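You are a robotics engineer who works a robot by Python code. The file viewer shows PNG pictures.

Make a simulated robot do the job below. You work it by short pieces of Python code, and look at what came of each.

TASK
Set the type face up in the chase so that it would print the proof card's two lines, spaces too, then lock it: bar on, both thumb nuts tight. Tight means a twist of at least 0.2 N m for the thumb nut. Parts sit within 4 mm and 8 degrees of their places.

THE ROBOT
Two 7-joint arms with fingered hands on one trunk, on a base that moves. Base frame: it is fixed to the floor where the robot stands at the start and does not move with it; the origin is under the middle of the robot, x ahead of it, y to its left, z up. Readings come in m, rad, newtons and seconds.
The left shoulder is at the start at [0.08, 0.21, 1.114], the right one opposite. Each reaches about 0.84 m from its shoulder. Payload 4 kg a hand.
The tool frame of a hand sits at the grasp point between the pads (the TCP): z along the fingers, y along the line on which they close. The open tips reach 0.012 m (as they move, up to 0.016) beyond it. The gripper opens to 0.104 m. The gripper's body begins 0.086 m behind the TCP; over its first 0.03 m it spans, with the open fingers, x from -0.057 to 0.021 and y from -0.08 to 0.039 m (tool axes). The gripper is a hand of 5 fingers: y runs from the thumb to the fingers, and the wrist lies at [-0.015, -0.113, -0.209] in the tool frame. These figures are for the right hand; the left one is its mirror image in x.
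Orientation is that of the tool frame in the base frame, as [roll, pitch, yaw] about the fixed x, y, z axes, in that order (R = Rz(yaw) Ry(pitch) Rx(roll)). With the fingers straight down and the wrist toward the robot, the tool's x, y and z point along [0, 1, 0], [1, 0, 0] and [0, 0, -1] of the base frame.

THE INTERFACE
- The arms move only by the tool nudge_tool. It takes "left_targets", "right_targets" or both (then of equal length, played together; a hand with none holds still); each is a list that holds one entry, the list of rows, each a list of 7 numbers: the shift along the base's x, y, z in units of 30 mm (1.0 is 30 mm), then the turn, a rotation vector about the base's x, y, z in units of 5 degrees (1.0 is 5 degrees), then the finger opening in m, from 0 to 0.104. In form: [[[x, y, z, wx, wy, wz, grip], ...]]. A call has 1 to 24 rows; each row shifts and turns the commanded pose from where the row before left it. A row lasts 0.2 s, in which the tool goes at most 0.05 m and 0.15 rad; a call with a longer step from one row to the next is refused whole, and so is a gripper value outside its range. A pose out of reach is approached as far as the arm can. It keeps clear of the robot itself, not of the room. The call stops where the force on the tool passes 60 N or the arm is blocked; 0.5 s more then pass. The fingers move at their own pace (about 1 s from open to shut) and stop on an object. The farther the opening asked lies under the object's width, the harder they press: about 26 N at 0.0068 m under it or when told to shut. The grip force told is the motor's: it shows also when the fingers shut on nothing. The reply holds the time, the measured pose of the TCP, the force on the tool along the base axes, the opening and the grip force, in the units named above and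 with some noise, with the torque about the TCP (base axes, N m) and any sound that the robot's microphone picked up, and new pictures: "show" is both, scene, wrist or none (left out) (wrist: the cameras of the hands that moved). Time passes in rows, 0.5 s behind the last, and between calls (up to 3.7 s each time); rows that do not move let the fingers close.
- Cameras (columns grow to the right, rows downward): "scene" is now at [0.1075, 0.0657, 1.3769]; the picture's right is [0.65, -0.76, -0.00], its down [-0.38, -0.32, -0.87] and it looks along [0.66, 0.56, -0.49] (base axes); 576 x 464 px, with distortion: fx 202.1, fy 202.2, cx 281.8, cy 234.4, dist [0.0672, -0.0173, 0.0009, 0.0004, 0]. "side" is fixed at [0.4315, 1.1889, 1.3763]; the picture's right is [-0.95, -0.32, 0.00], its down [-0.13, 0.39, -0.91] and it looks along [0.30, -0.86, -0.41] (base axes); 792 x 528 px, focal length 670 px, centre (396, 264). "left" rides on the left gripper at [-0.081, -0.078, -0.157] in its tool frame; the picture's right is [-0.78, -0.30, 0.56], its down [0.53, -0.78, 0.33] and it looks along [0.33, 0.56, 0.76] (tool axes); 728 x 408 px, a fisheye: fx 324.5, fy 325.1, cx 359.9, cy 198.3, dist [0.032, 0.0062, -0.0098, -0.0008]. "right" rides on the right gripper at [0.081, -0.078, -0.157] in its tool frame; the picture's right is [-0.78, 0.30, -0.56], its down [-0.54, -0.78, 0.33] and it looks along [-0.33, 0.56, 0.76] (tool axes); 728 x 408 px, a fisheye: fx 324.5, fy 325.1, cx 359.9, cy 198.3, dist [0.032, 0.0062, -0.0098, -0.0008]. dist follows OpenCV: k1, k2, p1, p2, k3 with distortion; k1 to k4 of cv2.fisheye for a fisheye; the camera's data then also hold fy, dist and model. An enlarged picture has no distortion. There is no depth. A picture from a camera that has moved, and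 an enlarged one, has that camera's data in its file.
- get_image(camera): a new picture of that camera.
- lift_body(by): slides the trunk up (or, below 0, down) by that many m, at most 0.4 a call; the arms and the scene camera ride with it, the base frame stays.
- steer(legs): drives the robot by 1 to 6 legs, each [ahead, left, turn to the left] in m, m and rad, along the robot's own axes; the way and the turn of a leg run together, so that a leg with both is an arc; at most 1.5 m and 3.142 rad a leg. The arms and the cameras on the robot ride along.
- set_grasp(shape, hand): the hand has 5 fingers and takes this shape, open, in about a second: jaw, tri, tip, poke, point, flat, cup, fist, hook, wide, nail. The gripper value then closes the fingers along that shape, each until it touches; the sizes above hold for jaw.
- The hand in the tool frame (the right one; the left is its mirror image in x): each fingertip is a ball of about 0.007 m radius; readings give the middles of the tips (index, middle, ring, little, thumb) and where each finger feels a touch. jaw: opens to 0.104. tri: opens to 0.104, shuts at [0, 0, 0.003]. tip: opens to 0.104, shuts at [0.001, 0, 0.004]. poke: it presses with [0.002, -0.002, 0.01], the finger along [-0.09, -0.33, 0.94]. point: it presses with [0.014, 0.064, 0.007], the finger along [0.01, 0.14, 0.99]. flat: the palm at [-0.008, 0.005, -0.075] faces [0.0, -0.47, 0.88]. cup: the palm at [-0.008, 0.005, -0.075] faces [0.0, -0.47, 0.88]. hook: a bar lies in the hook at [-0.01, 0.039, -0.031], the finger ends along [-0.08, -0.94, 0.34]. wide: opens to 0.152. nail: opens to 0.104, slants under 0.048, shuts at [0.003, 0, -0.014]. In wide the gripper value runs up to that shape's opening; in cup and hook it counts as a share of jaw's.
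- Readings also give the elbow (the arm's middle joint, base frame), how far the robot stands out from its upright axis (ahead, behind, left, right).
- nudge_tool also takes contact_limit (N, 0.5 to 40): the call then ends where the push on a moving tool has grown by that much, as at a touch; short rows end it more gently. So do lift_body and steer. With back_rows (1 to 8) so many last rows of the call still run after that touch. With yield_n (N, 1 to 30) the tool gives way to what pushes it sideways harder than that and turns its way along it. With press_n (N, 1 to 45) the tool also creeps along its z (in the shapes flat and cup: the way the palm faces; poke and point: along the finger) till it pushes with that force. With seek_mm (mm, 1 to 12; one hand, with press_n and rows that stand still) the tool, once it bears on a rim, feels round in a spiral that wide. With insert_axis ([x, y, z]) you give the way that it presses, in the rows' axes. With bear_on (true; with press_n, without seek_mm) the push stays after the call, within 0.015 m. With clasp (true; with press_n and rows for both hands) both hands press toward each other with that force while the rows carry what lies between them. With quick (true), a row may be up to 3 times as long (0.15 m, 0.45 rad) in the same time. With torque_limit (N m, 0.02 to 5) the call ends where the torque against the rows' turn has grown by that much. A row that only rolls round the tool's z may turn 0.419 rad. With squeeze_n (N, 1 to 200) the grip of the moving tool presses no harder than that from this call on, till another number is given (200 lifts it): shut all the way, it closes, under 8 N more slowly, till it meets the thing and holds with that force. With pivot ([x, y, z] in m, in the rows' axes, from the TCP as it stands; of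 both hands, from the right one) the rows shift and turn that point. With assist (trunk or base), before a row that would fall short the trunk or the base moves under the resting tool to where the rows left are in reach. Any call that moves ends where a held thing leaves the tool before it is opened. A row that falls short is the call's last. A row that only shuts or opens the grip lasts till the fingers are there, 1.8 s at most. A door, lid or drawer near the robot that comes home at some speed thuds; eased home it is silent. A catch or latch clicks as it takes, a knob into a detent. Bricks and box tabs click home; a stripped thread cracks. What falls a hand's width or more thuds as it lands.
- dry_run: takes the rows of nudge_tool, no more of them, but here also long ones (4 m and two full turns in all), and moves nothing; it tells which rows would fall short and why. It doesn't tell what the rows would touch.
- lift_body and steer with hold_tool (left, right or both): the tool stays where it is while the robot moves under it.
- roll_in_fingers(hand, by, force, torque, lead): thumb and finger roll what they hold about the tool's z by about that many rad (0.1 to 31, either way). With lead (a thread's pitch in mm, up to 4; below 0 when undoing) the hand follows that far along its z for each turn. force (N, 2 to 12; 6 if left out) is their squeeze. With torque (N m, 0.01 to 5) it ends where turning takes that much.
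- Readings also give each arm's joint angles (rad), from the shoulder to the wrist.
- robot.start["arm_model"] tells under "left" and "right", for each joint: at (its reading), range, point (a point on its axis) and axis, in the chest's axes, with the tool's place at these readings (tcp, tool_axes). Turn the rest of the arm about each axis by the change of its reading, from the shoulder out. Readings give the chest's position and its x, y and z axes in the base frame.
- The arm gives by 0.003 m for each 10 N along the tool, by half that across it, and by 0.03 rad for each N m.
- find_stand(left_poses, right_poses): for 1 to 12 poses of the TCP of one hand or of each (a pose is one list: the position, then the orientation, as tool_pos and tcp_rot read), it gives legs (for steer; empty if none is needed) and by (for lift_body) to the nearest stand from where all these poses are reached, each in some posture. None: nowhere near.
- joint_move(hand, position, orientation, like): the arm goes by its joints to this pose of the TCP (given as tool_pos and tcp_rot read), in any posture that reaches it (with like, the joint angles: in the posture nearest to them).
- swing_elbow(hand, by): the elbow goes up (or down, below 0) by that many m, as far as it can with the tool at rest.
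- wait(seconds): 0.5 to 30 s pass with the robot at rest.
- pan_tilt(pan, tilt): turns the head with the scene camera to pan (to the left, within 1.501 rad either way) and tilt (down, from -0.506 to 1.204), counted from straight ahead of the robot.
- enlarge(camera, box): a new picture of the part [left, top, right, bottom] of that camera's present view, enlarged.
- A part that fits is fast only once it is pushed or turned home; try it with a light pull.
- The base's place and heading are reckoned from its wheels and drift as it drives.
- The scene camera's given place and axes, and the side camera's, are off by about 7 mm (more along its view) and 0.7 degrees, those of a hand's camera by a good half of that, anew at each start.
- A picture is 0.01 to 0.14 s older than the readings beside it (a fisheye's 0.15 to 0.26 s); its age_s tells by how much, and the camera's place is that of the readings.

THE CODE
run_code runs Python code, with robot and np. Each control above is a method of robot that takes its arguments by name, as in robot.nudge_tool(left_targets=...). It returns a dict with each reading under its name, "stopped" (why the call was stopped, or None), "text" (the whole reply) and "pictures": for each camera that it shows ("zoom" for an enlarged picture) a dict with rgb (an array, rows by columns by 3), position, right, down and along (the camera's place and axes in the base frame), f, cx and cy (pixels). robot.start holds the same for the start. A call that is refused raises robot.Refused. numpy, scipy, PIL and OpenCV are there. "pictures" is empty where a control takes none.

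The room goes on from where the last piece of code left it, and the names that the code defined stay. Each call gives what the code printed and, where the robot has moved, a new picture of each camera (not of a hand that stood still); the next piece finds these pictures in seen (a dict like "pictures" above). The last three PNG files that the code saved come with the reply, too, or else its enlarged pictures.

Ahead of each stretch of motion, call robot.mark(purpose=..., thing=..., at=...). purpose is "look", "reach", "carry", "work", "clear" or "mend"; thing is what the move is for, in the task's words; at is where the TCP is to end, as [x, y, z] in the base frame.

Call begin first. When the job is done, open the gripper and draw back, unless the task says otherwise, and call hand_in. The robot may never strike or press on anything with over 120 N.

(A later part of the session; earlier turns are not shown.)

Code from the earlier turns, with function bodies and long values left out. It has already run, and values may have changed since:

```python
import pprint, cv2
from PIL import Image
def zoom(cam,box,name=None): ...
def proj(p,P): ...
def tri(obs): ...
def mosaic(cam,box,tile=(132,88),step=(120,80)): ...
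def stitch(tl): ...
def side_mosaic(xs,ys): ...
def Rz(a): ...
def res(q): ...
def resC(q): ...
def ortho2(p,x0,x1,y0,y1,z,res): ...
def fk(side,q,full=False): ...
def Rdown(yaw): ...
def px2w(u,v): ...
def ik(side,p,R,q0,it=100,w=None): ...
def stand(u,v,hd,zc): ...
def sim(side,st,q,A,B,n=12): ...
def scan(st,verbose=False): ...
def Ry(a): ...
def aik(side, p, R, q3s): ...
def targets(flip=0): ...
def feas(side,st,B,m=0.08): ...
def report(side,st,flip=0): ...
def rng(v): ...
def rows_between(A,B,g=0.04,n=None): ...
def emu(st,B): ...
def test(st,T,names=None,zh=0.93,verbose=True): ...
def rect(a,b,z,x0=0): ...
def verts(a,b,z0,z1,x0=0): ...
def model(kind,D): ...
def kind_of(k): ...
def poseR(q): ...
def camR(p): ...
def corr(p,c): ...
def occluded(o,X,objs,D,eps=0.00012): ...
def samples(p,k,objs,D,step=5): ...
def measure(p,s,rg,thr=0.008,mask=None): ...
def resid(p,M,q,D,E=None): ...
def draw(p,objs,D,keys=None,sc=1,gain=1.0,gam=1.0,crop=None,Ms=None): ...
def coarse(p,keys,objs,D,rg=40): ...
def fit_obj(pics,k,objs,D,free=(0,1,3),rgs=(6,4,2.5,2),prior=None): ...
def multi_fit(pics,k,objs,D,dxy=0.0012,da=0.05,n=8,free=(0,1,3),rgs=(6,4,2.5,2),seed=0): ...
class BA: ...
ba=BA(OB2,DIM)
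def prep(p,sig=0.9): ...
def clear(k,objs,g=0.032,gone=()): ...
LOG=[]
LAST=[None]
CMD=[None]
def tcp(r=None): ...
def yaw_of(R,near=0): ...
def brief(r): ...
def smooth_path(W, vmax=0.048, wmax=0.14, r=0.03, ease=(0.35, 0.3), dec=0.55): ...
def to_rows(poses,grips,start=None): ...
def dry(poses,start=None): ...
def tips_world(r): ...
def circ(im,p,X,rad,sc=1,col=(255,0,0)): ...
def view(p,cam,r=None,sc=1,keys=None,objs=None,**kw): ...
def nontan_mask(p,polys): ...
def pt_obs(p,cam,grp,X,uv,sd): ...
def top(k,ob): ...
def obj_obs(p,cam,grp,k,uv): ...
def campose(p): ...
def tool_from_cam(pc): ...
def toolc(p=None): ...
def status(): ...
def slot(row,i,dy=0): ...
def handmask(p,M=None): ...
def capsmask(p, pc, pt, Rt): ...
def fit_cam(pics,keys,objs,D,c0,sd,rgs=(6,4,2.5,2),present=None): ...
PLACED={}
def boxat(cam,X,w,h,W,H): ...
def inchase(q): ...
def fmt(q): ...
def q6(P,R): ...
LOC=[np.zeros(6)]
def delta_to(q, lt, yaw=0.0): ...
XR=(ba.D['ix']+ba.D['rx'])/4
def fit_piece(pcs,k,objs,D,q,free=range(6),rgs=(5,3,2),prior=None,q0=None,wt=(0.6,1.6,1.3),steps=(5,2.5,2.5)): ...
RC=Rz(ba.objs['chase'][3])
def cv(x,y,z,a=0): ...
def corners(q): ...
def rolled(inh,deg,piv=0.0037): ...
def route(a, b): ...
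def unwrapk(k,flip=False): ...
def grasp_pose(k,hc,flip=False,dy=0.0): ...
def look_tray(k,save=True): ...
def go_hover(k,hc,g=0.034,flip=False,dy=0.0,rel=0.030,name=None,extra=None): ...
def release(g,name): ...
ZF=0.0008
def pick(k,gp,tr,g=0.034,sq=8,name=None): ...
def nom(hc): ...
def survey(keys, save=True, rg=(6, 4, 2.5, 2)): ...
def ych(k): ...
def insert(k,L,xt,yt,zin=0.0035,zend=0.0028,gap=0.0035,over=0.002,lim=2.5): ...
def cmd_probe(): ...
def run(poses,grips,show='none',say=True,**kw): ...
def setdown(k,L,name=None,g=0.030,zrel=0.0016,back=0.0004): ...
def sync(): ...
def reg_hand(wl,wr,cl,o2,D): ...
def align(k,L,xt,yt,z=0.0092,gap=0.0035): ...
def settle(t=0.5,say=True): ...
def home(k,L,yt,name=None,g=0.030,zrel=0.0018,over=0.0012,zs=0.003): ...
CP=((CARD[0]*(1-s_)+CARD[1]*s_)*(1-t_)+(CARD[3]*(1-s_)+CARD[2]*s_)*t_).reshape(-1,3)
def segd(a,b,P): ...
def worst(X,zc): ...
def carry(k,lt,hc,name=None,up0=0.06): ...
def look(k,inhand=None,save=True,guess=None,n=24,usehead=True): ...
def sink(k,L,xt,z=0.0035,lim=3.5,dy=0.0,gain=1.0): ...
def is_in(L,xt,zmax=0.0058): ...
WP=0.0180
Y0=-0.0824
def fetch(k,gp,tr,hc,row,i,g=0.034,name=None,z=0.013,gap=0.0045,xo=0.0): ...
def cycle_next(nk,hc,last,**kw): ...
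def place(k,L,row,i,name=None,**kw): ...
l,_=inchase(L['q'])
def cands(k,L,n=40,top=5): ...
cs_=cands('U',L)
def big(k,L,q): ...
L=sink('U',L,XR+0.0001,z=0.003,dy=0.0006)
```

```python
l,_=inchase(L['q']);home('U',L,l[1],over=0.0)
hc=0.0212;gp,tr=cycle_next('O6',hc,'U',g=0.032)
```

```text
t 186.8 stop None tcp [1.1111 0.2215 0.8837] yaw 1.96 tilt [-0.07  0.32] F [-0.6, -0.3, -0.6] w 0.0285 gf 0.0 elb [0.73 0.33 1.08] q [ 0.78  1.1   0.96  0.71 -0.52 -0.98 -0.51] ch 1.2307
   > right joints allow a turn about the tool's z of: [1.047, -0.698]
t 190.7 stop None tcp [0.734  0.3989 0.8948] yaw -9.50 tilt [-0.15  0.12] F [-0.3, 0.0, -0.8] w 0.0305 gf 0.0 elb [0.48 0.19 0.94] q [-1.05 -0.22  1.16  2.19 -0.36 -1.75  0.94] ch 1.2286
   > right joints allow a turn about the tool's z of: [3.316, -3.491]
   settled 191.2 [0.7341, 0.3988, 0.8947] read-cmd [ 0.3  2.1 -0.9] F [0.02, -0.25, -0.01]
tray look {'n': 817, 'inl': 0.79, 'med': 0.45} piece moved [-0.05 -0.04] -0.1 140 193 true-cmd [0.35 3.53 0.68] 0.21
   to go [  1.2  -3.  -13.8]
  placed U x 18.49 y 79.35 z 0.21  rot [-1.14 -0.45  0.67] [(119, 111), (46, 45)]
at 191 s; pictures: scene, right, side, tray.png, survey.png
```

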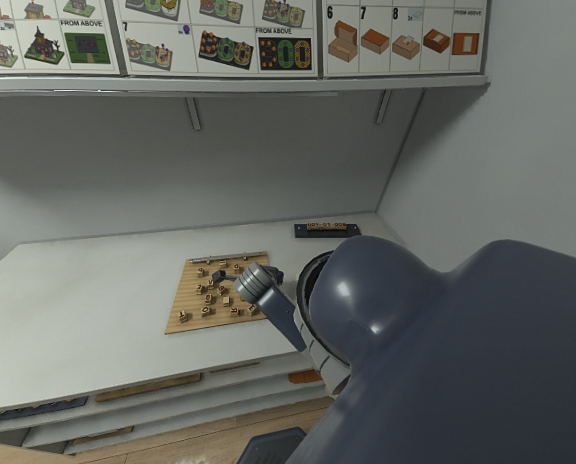

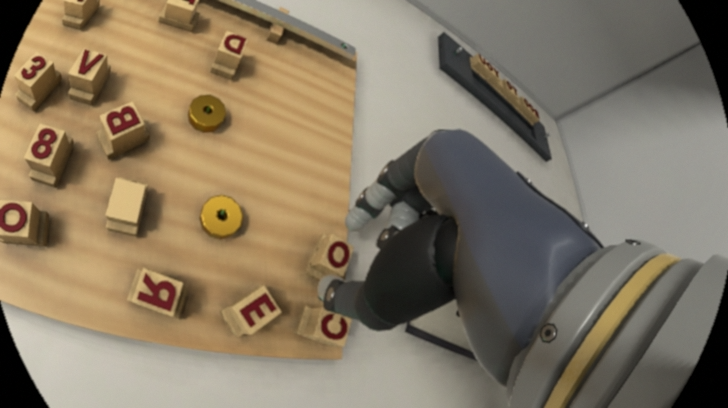

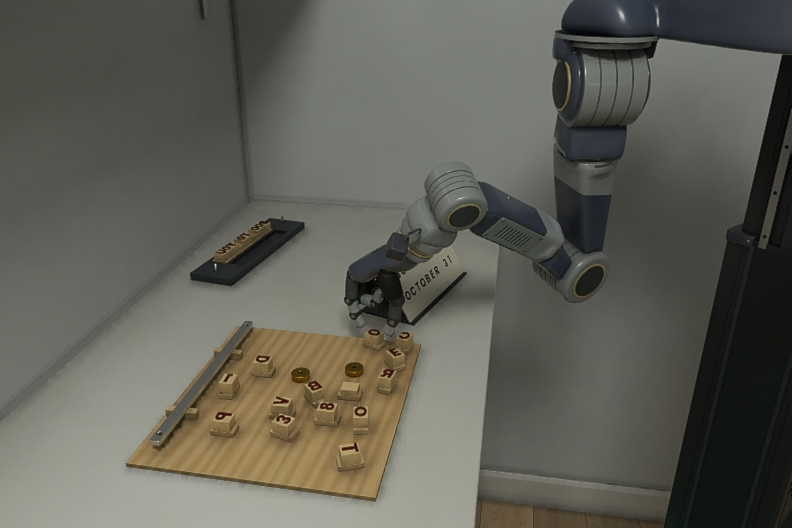

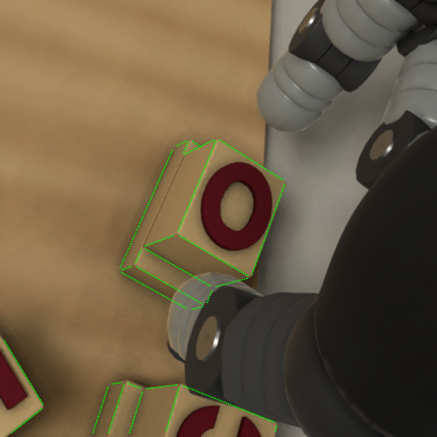

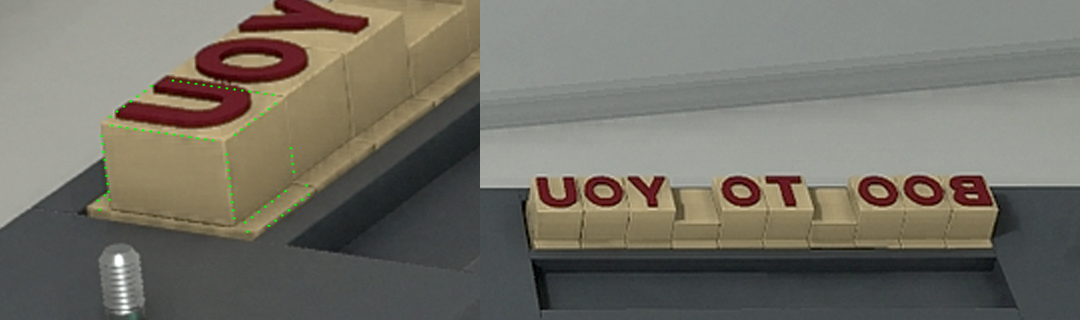

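```python
L=fetch('O6',gp,tr,hc,-1,0,g=0.032,gap=0.0045,z=0.0135)
for l_ in LOG[-2:]: print(l_['r']['right_fingertips'][0],l_['r']['right_fingertips'][4])
```

```text
t 193.3 stop None tcp [0.7353 0.3953 0.8817] yaw -10.13 tilt [-0.19  0.24] F [-0.9, 0.9, 0.3] w 0.0175 gf 7.8 elb [0.49 0.17 0.94] q [-1.01 -0.28  1.09  2.17 -0.32 -1.72  1.01] ch 1.2286
   > right_touch: [[0.0009, 0.0114, 0.0039], -, -, -, [0.001, -0.0105, 0.0031]]
   > right joints allow a turn about the tool's z of: [3.316, -3.491]
t 197.9 stop None tcp [1.079  0.0617 0.897 ] yaw 1.79 tilt [-0.29 -0.04] F [0.3, 0.5, -0.7] w 0.0168 gf 7.9 elb [0.74 0.24 1.1 ] q [ 1.11  1.15  0.96  0.65 -0.39 -1.08 -0.82] ch 1.2307
   > right_touch: [[0.0007, 0.0117, 0.0045], -, -, -, [-0.0004, -0.0114, 0.0026]]
   > right joints allow a turn about the tool's z of: [1.396, -0.349]
   settled 198.4 [1.0793, 0.0615, 0.8972] read-cmd [0.3 0.7 1.2] F [-0.11, -0.14, -0.03]
O6 x -18.72 y -76.29 z 13.87  rot [-1.03 -0.41  1.14] | per cam [(229, 184), (119, 101)] agree 1 / 24 cam 0.97 0.62 0.94
   arrival error [-0.4   1.61  0.37] in hand [ 2.2 -0.4 25.9] ok False
[0.0008, 0.0149, 0.0042] [-0.0001, -0.0174, 0.0027]
[0.0008, 0.0149, 0.0042] [-0.0001, -0.0174, 0.0027]
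at 198 s; pictures: scene, right, side, look.png
```

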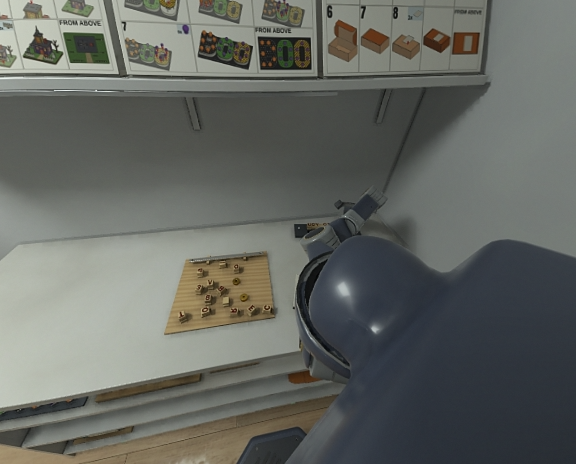

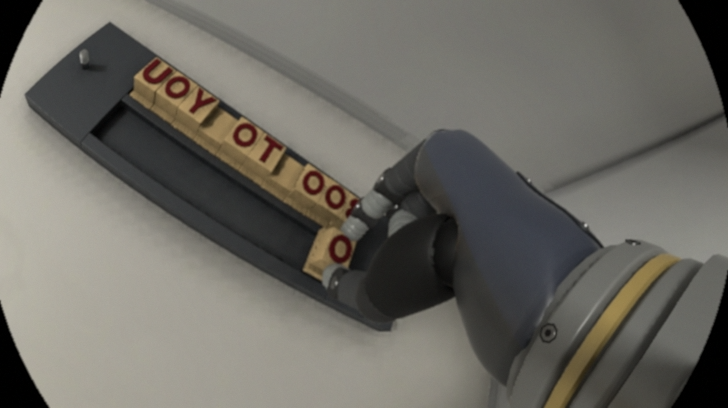

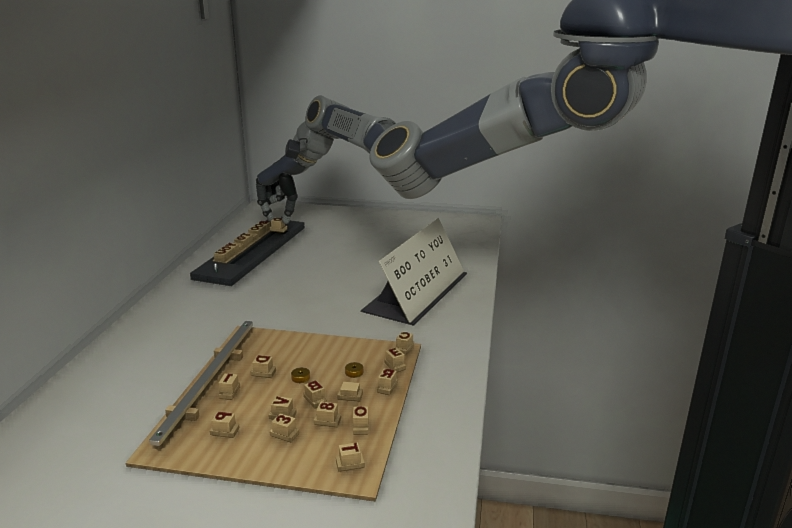

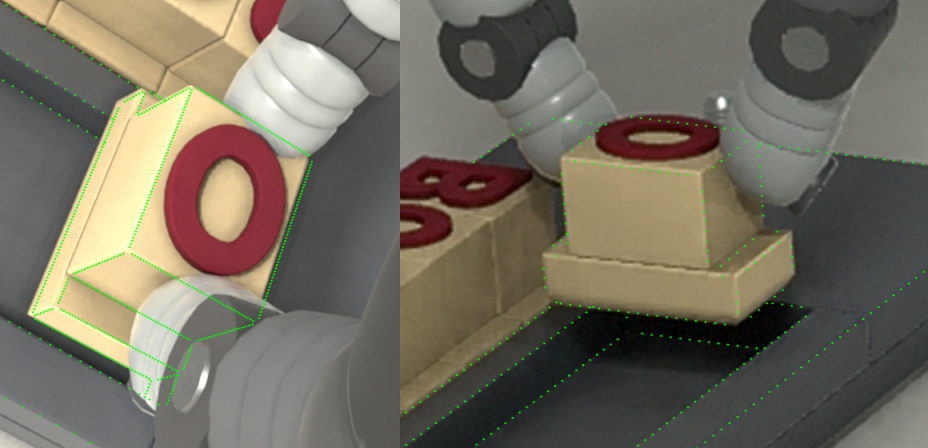

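```python
L=sink('O6',L,-XR,z=0.004,dy=-0.002);print(is_in(L,-XR),LAST[0].get('right_touch'))
```

```text
settled 200.2 [1.0789, 0.0602, 0.8873] read-cmd [-0.6  1.4  1.1] F [-0.19, -0.22, 0.12]
O6 x -18.27 y -76.94 z 3.94  rot [-1.22  1.09  1.  ] | per cam [(236, 203), (105, 84)] agree 15 / 24 cam 0.96 0.66 0.93
   asked [ 0.4  -2.   -9.87] got [ 0.45 -0.64 -9.93]
True [[0.0008, 0.0107, 0.0039], None, None, None, [0.0003, -0.0109, 0.0026]]
at 200 s; pictures: scene, right, side, look.png
```

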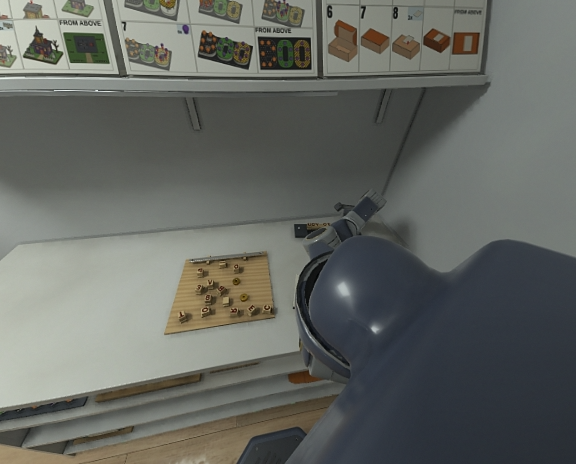

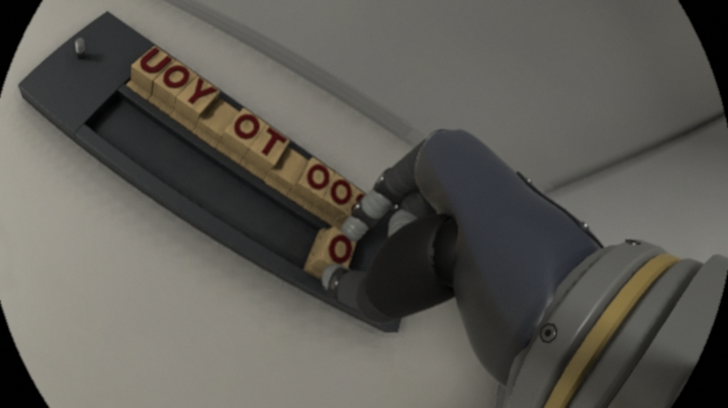

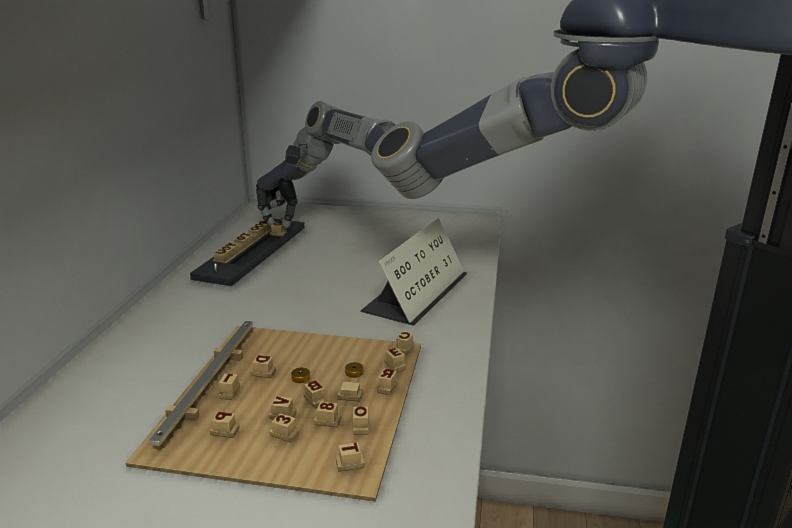

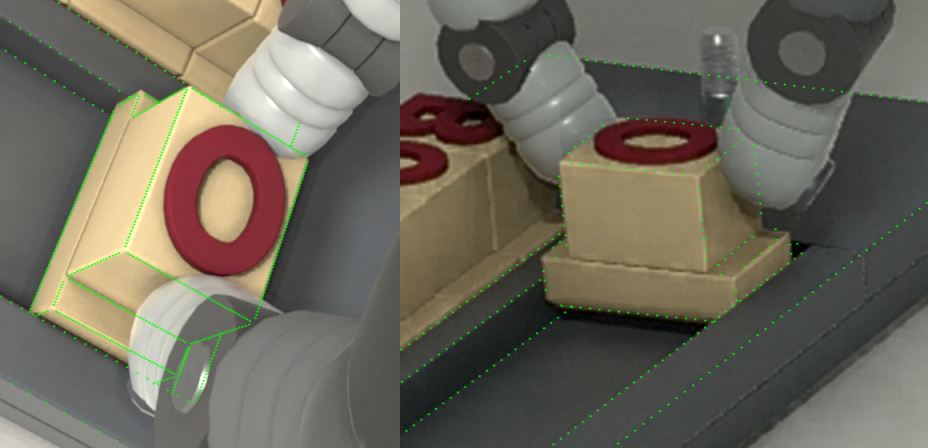

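```python
r=home('O6',L,Y0,g=0.025,zrel=0.0038,zs=0.0038,over=0.0002);settle();print(LAST[0].get('right_touch'),LAST[0]['right_fingertips'])
L2=look('O6',guess=np.r_[PLACED['O6'],0,0])
```

```text
t 202.2 stop None tcp [1.0803 0.0542 0.8862] yaw 1.79 tilt [-0.29 -0.04] F [-0.9, -0.4, -0.2] w 0.025 gf 0.0 elb [0.73 0.23 1.1 ] q [ 1.15  1.15  0.96  0.58 -0.39 -1.04 -0.83] ch 1.2307
   > right_touch: [[0.0029, 0.0263, 0.0062], -, -, -, -]
   > right joints allow a turn about the tool's z of: [1.396, -0.349]
   settled 202.7 [1.0804, 0.0542, 0.8863] read-cmd [0.7 0.6 0.3] F [-1.18, -0.66, 0.76]
[[0.0013, 0.0257, 0.0059], None, None, None, None] [[0.0011, 0.0181, 0.0039], [-0.0078, -0.0017, -0.0589], [-0.025, -0.004, -0.0652], [-0.0373, -0.0055, -0.0707], [-0.0006, -0.0203, 0.0033]]
O6 x -18.15 y -82.43 z 0.80  rot [-0.5   0.22 -0.2 ] | per cam [(265, 217), (81, 69)] agree 12 / 24 cam 0.95 0.65 0.91
at 203 s; pictures: scene, right, side, look.png
```

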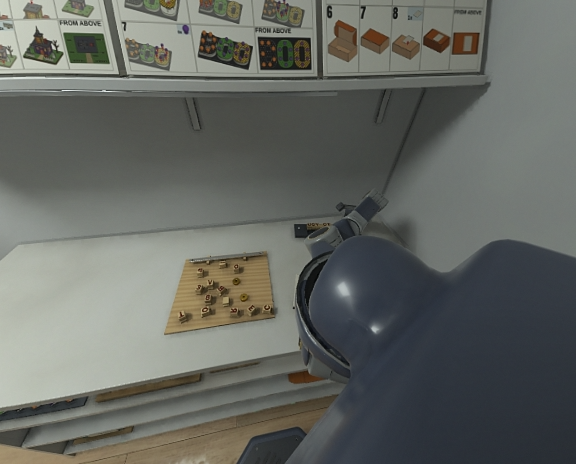

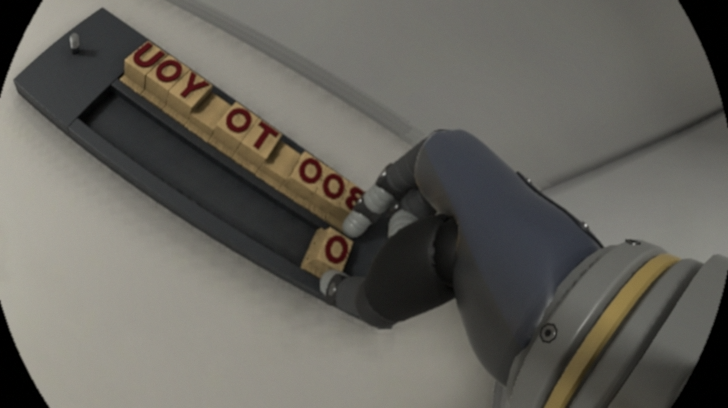

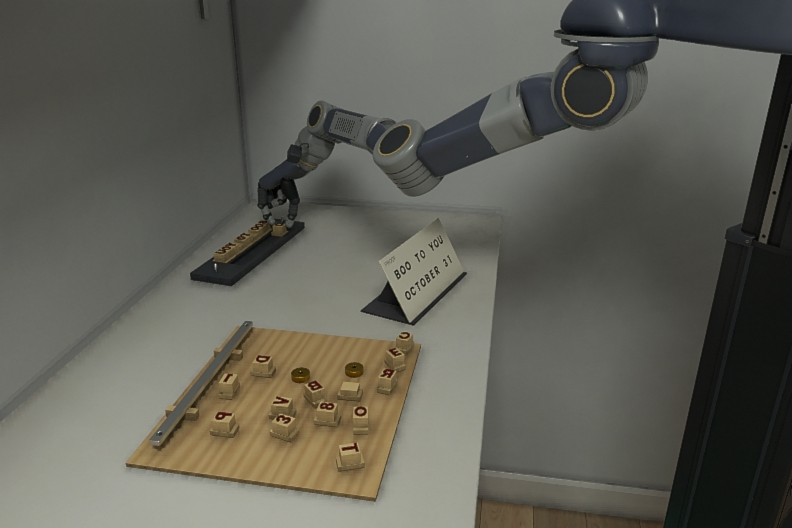

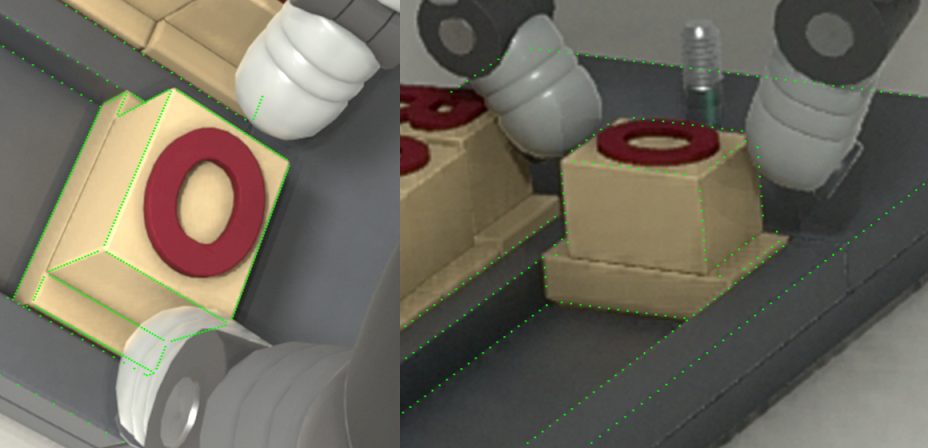

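```python
HS=np.array([[0,0.022,0.004,0.01],[0,0.035,-0.012,0.011],[0,0.045,-0.035,0.012],[0,-0.024,0.003,0.011],[0,-0.03,-0.03,0.014],[-0.015,0.035,-0.03,0.013],[-0.03,0.035,-0.035,0.013],[-0.047,0.03,-0.04,0.013],[-0.047,0.01,-0.05,0.013],[-0.045,-0.03,-0.1,0.02],[0,0,0.012,0.02]])
def cardclear(ps):
    ps=np.array(ps);fine=np.concatenate([np.linspace(a,b,4) for a,b in zip(ps[:-1],ps[1:])])
    return min((np.linalg.norm((X[:3]+HS[:,:3]@Rdown(X[3]).T)[:,None]-CP[None],axis=2).min(1)-HS[:,3]).min() for X in fine)
_dry=dry
def dry(poses,start=None):
    c=cardclear(poses)
    if c<0.018: return 'card clearance %.3f'%c
    return _dry(poses,start)
hc=0.021;gp,tr=cycle_next('C',hc,'O6',g=0.030,dy=0.0008,rel=0.025);survey(['B2','O2','O6']);
```

```text
t 207.6 stop None tcp [0.6904 0.3891 0.8949] yaw -94.58 tilt [ 0.14 -0.07] F [0.2, 0.2, 0.1] w 0.0279 gf 0.1 elb [0.39 0.51 1.07] q [-0.87  1.    1.61  1.8  -1.65 -1.71  1.61] ch 1.2299
   > right joints allow a turn about the tool's z of: [2.094, -3.316]
   settled 208.1 [0.6905, 0.389, 0.8949] read-cmd [ 1.9 -0.  -0.7] F [0.1, -0.14, 0.04]
tray look {'n': 584, 'inl': 0.77, 'med': 0.52} piece moved [0.08 0.02] -0.8 128 221 true-cmd [ 1.51 -0.64  2.26] 0.02
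   to go [ -0.    1.1 -15.6]
  placed O6 x -18.11 y -82.55 z 0.60  rot [-1.64 -1.17  0.76] [(130, 122), (54, 54)]
  placed B2 x 18.07 y -84.50 z -0.00  rot [-1.13 -0.49 -0.5 ] [(56, 32), (15, 11)]
  placed O2 x 17.79 y -63.24 z 1.07  rot [-0.1  -0.6  -0.37] [(65, 55), (32, 31)]
  placed O6 x -18.09 y -82.56 z 0.60  rot [-1.64 -1.2   0.92] [(130, 122), (54, 54)]
at 208 s; pictures: scene, right, side, tray.png, survey.png
```

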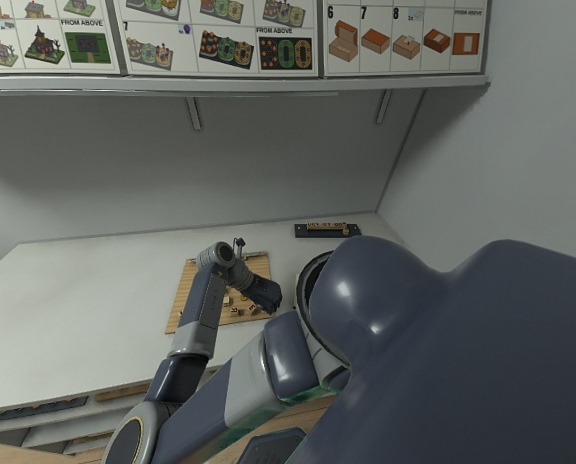

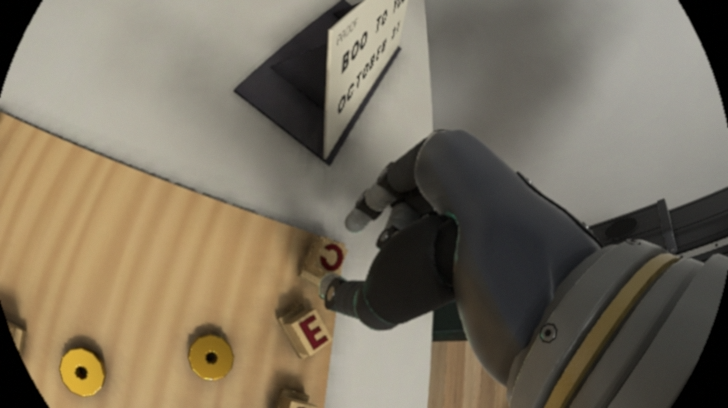

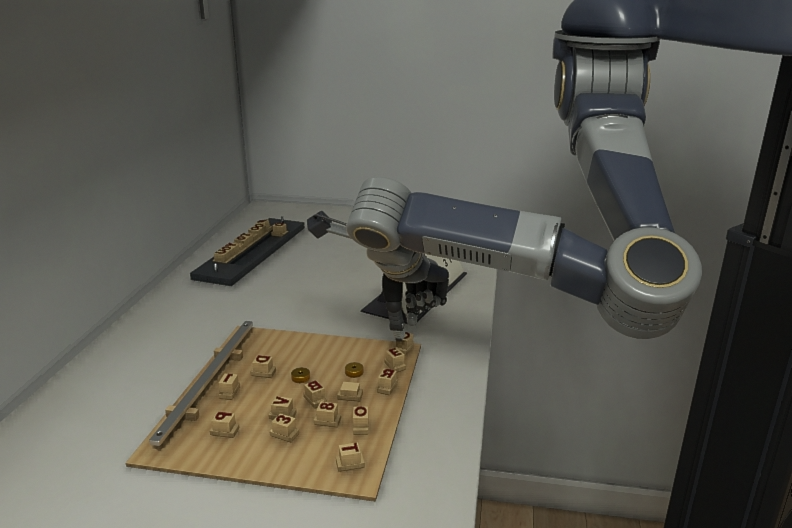

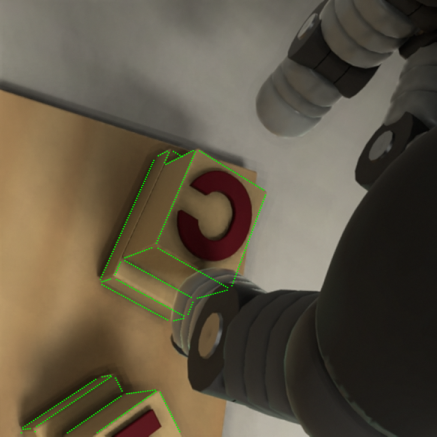

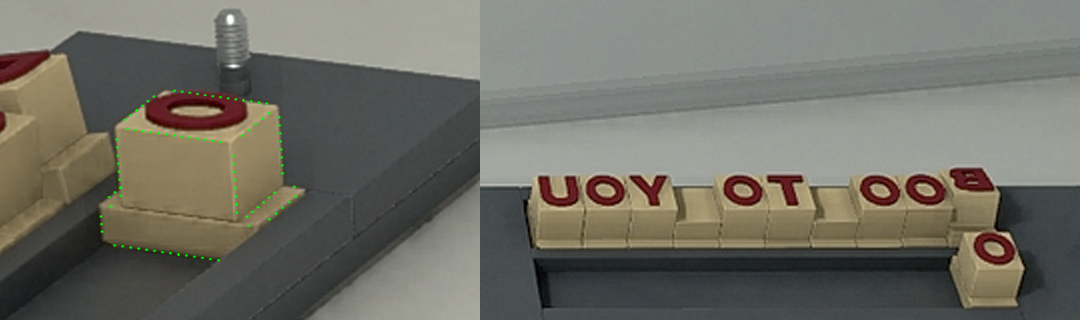

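```python
def fitfree(k,pcs,q0,n=60,sp=(0.001,0.001,0.0012,0.03,0.06,0.06)):
    ob=dict(PLACED,chase=ba.objs['chase']);rs=np.random.RandomState(0);out=[]
    for t in range(n):
        qq=q0+rs.randn(6)*sp
        out.append(fit_piece(pcs,k,ob,ba.D,qq,rgs=(5,3,2,2),prior=[0.004]*3+[0.15]*3,q0=q0,wt=(1.5,1.5),steps=(2.5,2)))
    out.sort(key=lambda a:-a[1]['score'])
    for a in out[:3]: print(fmt(a[0]),round(a[1]['score'],1),a[1]['per'])
    return out[0][0]
pcs=survey(['O6'],save=False)
PLACED['O2']=np.r_[slot(1,0)[:3]+RC@[0,0.0181,0.0006],ba.objs['chase'][3],0,0]
q0=np.r_[slot(1,0)[:3]+RC@[0,0,0.0038],ba.objs['chase'][3],0,np.radians(12)]
qB=fitfree('B2',pcs,q0);print(corners(qB))
ob=dict(PLACED,chase=ba.objs['chase']);ob['B2']=qB;ims=[]
for p,sc,h in zip(pcs,(6,9),(60,40)):
    u,v=proj(p,qB[:3]+[0,0,0.01])[0];ims.append(cv2.resize(draw(p,ob,ba.D,keys=['B2'],sc=sc,gain=1.3,gam=0.75,crop=[u-h,v-h,u+h,v+h]),(700,700)))
Image.fromarray(np.hstack(ims)).save('a.png')
```

```text
placed O6 x -18.07 y -82.59 z 0.57  rot [-1.63 -1.2   0.92] [(130, 120), (54, 54)]
x 17.72 y -82.46 z 3.24  rot [-0.74 10.61 -0.83] 111.5 [(77, 75), (23, 14)]
x 17.72 y -82.46 z 3.24  rot [-0.72 10.62 -0.84] 111.4 [(77, 75), (22, 14)]
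x 17.72 y -82.46 z 3.24  rot [-0.72 10.62 -0.83] 111.4 [(77, 75), (22, 14)]
[[ 32.66 -73.78   0.34]
 [ 32.43 -91.61   0.59]
 [  3.01 -73.31   5.89]
 [  2.78 -91.15   6.14]]
at 208 s; pictures: a.png
```

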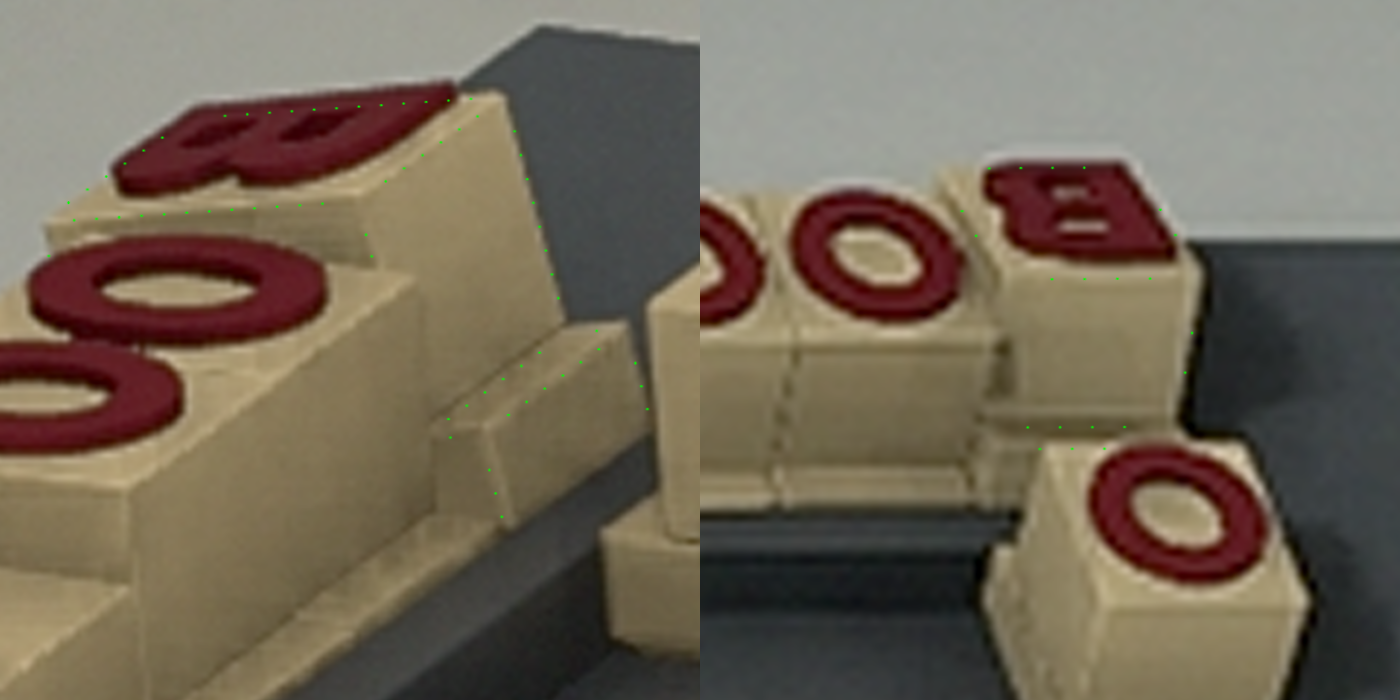

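```python
PLACED['B2']=qB
def zrel_for(L): return float(np.clip(0.0304-L['inhand'][0][2],0.0036,0.005))
L=fetch('C',gp,tr,hc,-1,1,g=0.030,gap=0.0045,z=0.0135)
l,_=inchase(L['q'])
if L['inl']>0.88 and abs(l[0]+XR)<0.002 and l[1]>Y0+WP+0.0012:
    L=sink('C',L,-XR,z=zrel_for(L),dy=min(0,max(-0.002,Y0+WP+0.004-l[1])));print(is_in(L,-XR),LAST[0].get('right_touch'))
```

```text
t 210.4 stop None tcp [0.6882 0.3904 0.8804] yaw -94.58 tilt [ 0.14 -0.07] F [-0.2, 0.5, 0.8] w 0.0177 gf 7.9 elb [0.38 0.5  1.07] q [-0.88  0.99  1.66  1.77 -1.62 -1.68  1.66] ch 1.2301
   > right_touch: [[0.0012, 0.0099, 0.004], -, -, -, [0.0003, -0.0127, 0.003]]
   > right joints allow a turn about the tool's z of: [1.92, -5.236]
t 215.4 stop None tcp [1.0781 0.0805 0.8954] yaw 1.90 tilt [-0.01  0.21] F [1.1, 0.0, -0.5] w 0.0177 gf 7.7 elb [0.75 0.27 1.13] q [ 1.    1.26  1.38  0.7  -0.72 -1.02 -0.94] ch 1.2289
   > right_touch: [[0.0007, 0.0098, 0.0042], -, -, -, [0.0015, -0.0117, 0.0021]]
   > right joints allow a turn about the tool's z of: [1.396, -0.524]
   settled 215.9 [1.0784, 0.079, 0.8966] read-cmd [-0.1  0.2  0.8] F [0.05, 0.26, 0.13]
C x -19.57 y -58.28 z 15.22  rot [-0.28  0.93 -0.09] | per cam [(251, 203), (101, 92)] agree 6 / 24 cam 0.96 0.67 0.97
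   arrival error [-1.26  1.62  1.72] in hand [ 1.2 -1.4 24.9] ok True
   settled 217.9 [1.0802, 0.0767, 0.8856] read-cmd [ 0.4 -0.1 -0. ] F [-0.02, 0.11, -0.13]
C x -17.80 y -60.42 z 6.15  rot [-0.31 -0.28  0.39] | per cam [(248, 205), (94, 63)] agree 9 / 24 cam 0.93 0.68 0.94
   asked [  1.26  -2.   -10.22] got [ 1.77 -2.14 -9.07]
True [[0.0011, 0.0101, 0.0043], None, None, None, [0.0004, -0.0115, 0.0019]]
at 218 s; pictures: scene, right, side, look.png
```

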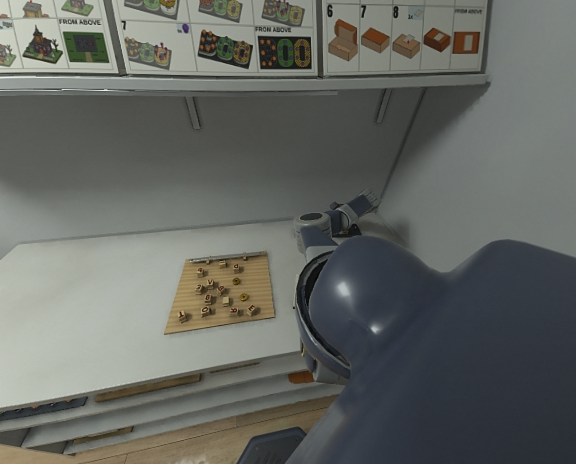

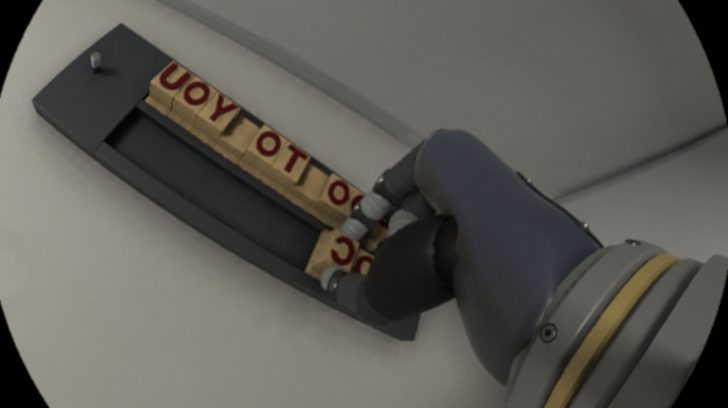

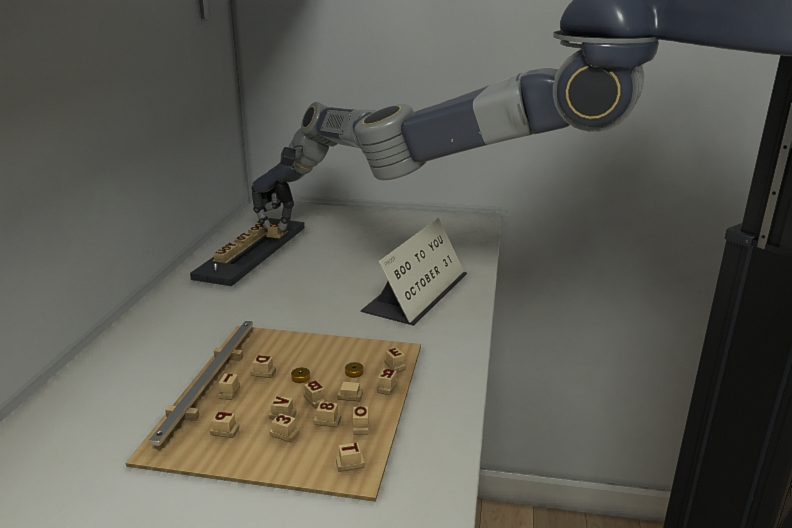

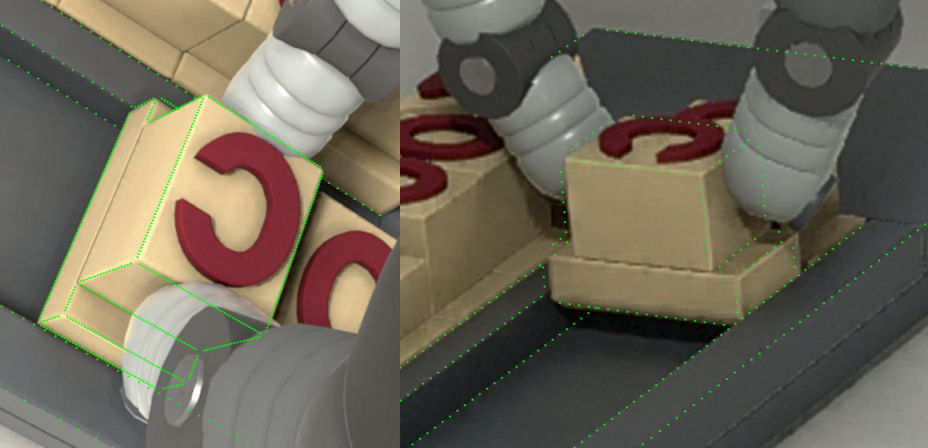

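```python
def home2(k,L,yt,name=None,g=0.024,over=0.0015,xs=-0.001,zr=None):
    l,R=inchase(L['q']);zr=zrel_for(L) if zr is None else zr;dy=min(0,(yt-over-l[1])*1000);c0=CMD[0].copy();dz=min(0,(zr-l[2])*1000)
    top=l[0]+R[0,2]*0.021;dx=float(np.clip((-XR+xs-top)*1000,-1.6,0))
    m=max(1,int(np.ceil(-dy/2.5)));ps=[c0+cv(dx*t*0.5,dy*t,dz*min(1,2*t)) for t in np.linspace(0,1,m+1)[1:]]
    c=c0+cv(dx,dy+0.4*(over>0),dz);ps+=[c,c]
    robot.mark(purpose='carry',thing=(name or 'type '+k[0])+' into the chase',at=[float(x) for x in c[:3]])
    r=run(ps,[0.0]*(len(ps)-1)+[g]);c_=ba.objs['chase'];PLACED[k]=np.r_[c_[:3]+RC@[-XR,yt,ba.D['h1']+ZF],c_[3],0,0];return r
r=home2('C',L,Y0+WP,zr=0.0052);settle();print(LAST[0].get('right_touch'),LAST[0]['right_fingertips'][0],LAST[0]['right_fingertips'][4])
L2=look('C',guess=PLACED['C'])
def tips_chase(L):
    f=np.array(LAST[0]['right_fingertips'])[[0,4]];c=ba.objs['chase'];return ((L['pt']+f@L['Rt'].T-c[:3])@RC-[0,0,ba.D['h1']])*1000
print(tips_chase(L2))
```

```text
t 219.7 stop None tcp [1.0785 0.0728 0.887 ] yaw 1.79 tilt [-0.01  0.21] F [-0.5, 0.1, -0.3] w 0.0246 gf 0.2 elb [0.75 0.26 1.13] q [ 1.04  1.25  1.37  0.65 -0.71 -1.   -0.94] ch 1.2289
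   > right_touch: [[0.0029, 0.0259, 0.0064], -, -, -, -]
   > right joints allow a turn about the tool's z of: [1.396, -0.524]
   settled 220.2 [1.0784, 0.0733, 0.8872] read-cmd [-0.2  1.6  2.5] F [-0.73, 0.35, -0.12]
[[0.0027, 0.026, 0.0063], None, None, None, None] [-0.0003, 0.0193, 0.0036] [0.0009, -0.018, 0.0018]
C x -18.73 y -63.00 z 1.20  rot [ 0.78  0.56 -0.4 ] | per cam [(256, 229), (86, 71)] agree 14 / 24 cam 0.94 0.52 0.93
[[  1.6042 -66.609   25.9217]
 [-35.6633 -65.579   28.3795]]
at 220 s; pictures: scene, right, side, look.png
```

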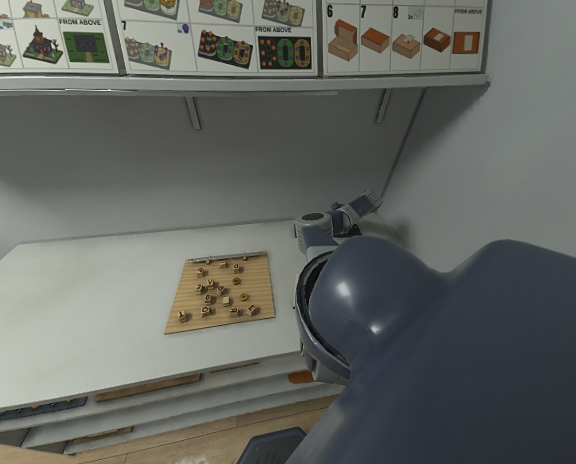

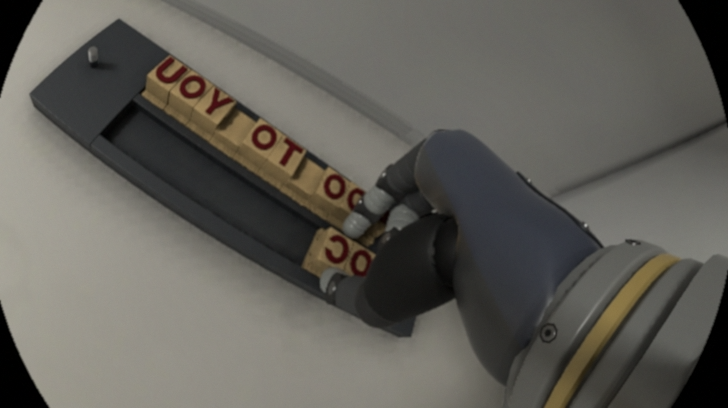

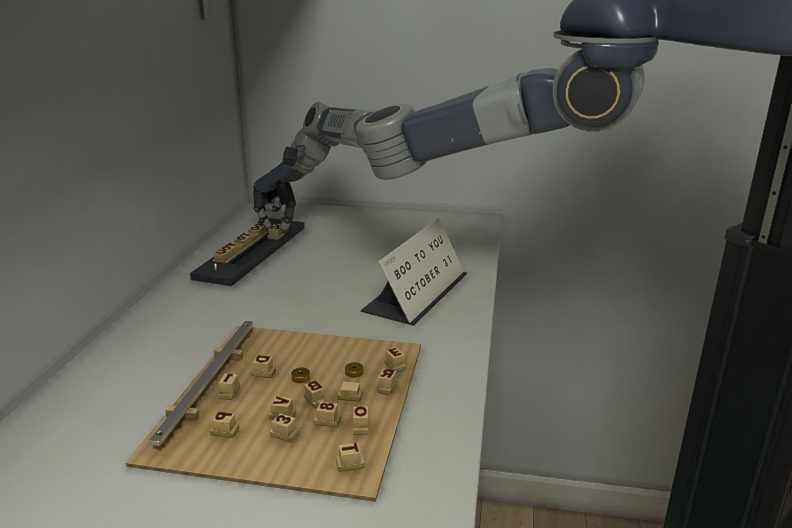

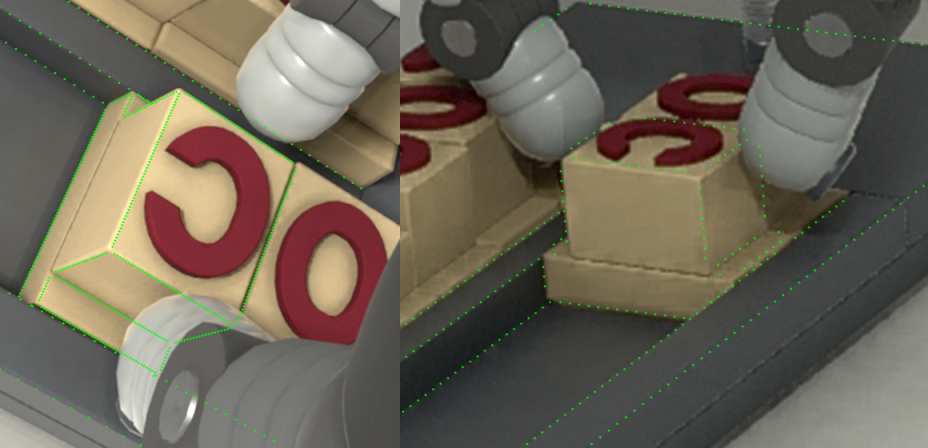

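```python
c0=CMD[0].copy();tp=tips_chase(L2)[0];dx,dy=12.5-tp[0],-82.4-tp[1]
robot.mark(purpose='clear',thing='type C',at=[float(x) for x in (c0+cv(-3,0,14))[:3]])
r=run([c0+cv(-2.2,0,0.3),c0+cv(-3.5,0,3),c0+cv(-2,-2,11),c0+cv(dx*0.6,dy*0.65,16),c0+cv(dx,dy,15)],0.024);settle()
def hand_true(keys=('chase',)):
    raw=robot.get_image(camera='right')['pictures']['right'];ob=dict(PLACED,chase=ba.objs['chase'])
    cl=handmask(prep(zoom('right',[290,170,410,300])));wl=handmask(prep(zoom('right',[60,40,380,330])));wr=handmask(prep(zoom('right',[230,190,480,405])))
    c,i1=reg_hand(wl,wr,cl,ob,ba.D);LOC[0]=c-ba.cam['hand'];pt,Rt=tool_from_cam(corr(raw,c));print('   hand reg',i1)
    return dict(pt=pt,Rt=Rt,c=c,cl=corr(cl,c))
H=hand_true();print(tips_chase(H))
p=zoom('side',[244,198,310,242])
```

```text
t 221.6 stop None tcp [1.0912 0.0558 0.9   ] yaw 1.79 tilt [-0.01  0.26] F [-0.2, -0.5, -0.3] w 0.0266 gf 0.1 elb [0.75 0.24 1.14] q [ 1.12  1.29  1.33  0.52 -0.74 -0.99 -0.88] ch 1.2295
   > right joints allow a turn about the tool's z of: [1.222, -0.349]
   settled 222.2 [1.0903, 0.0554, 0.8993] read-cmd [ 0.4 -0.9 -0.4] F [0.13, -0.08, -0.36]
   hand reg {'n': 689, 'inl': 0.98, 'med': 0.21}
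[[ 13.2622 -84.5134  39.6856]
 [-26.9226 -85.2851  40.9586]]
at 222 s; pictures: scene, right, side, 614_zoom.png, 615_zoom.png, 616_zoom.png
```

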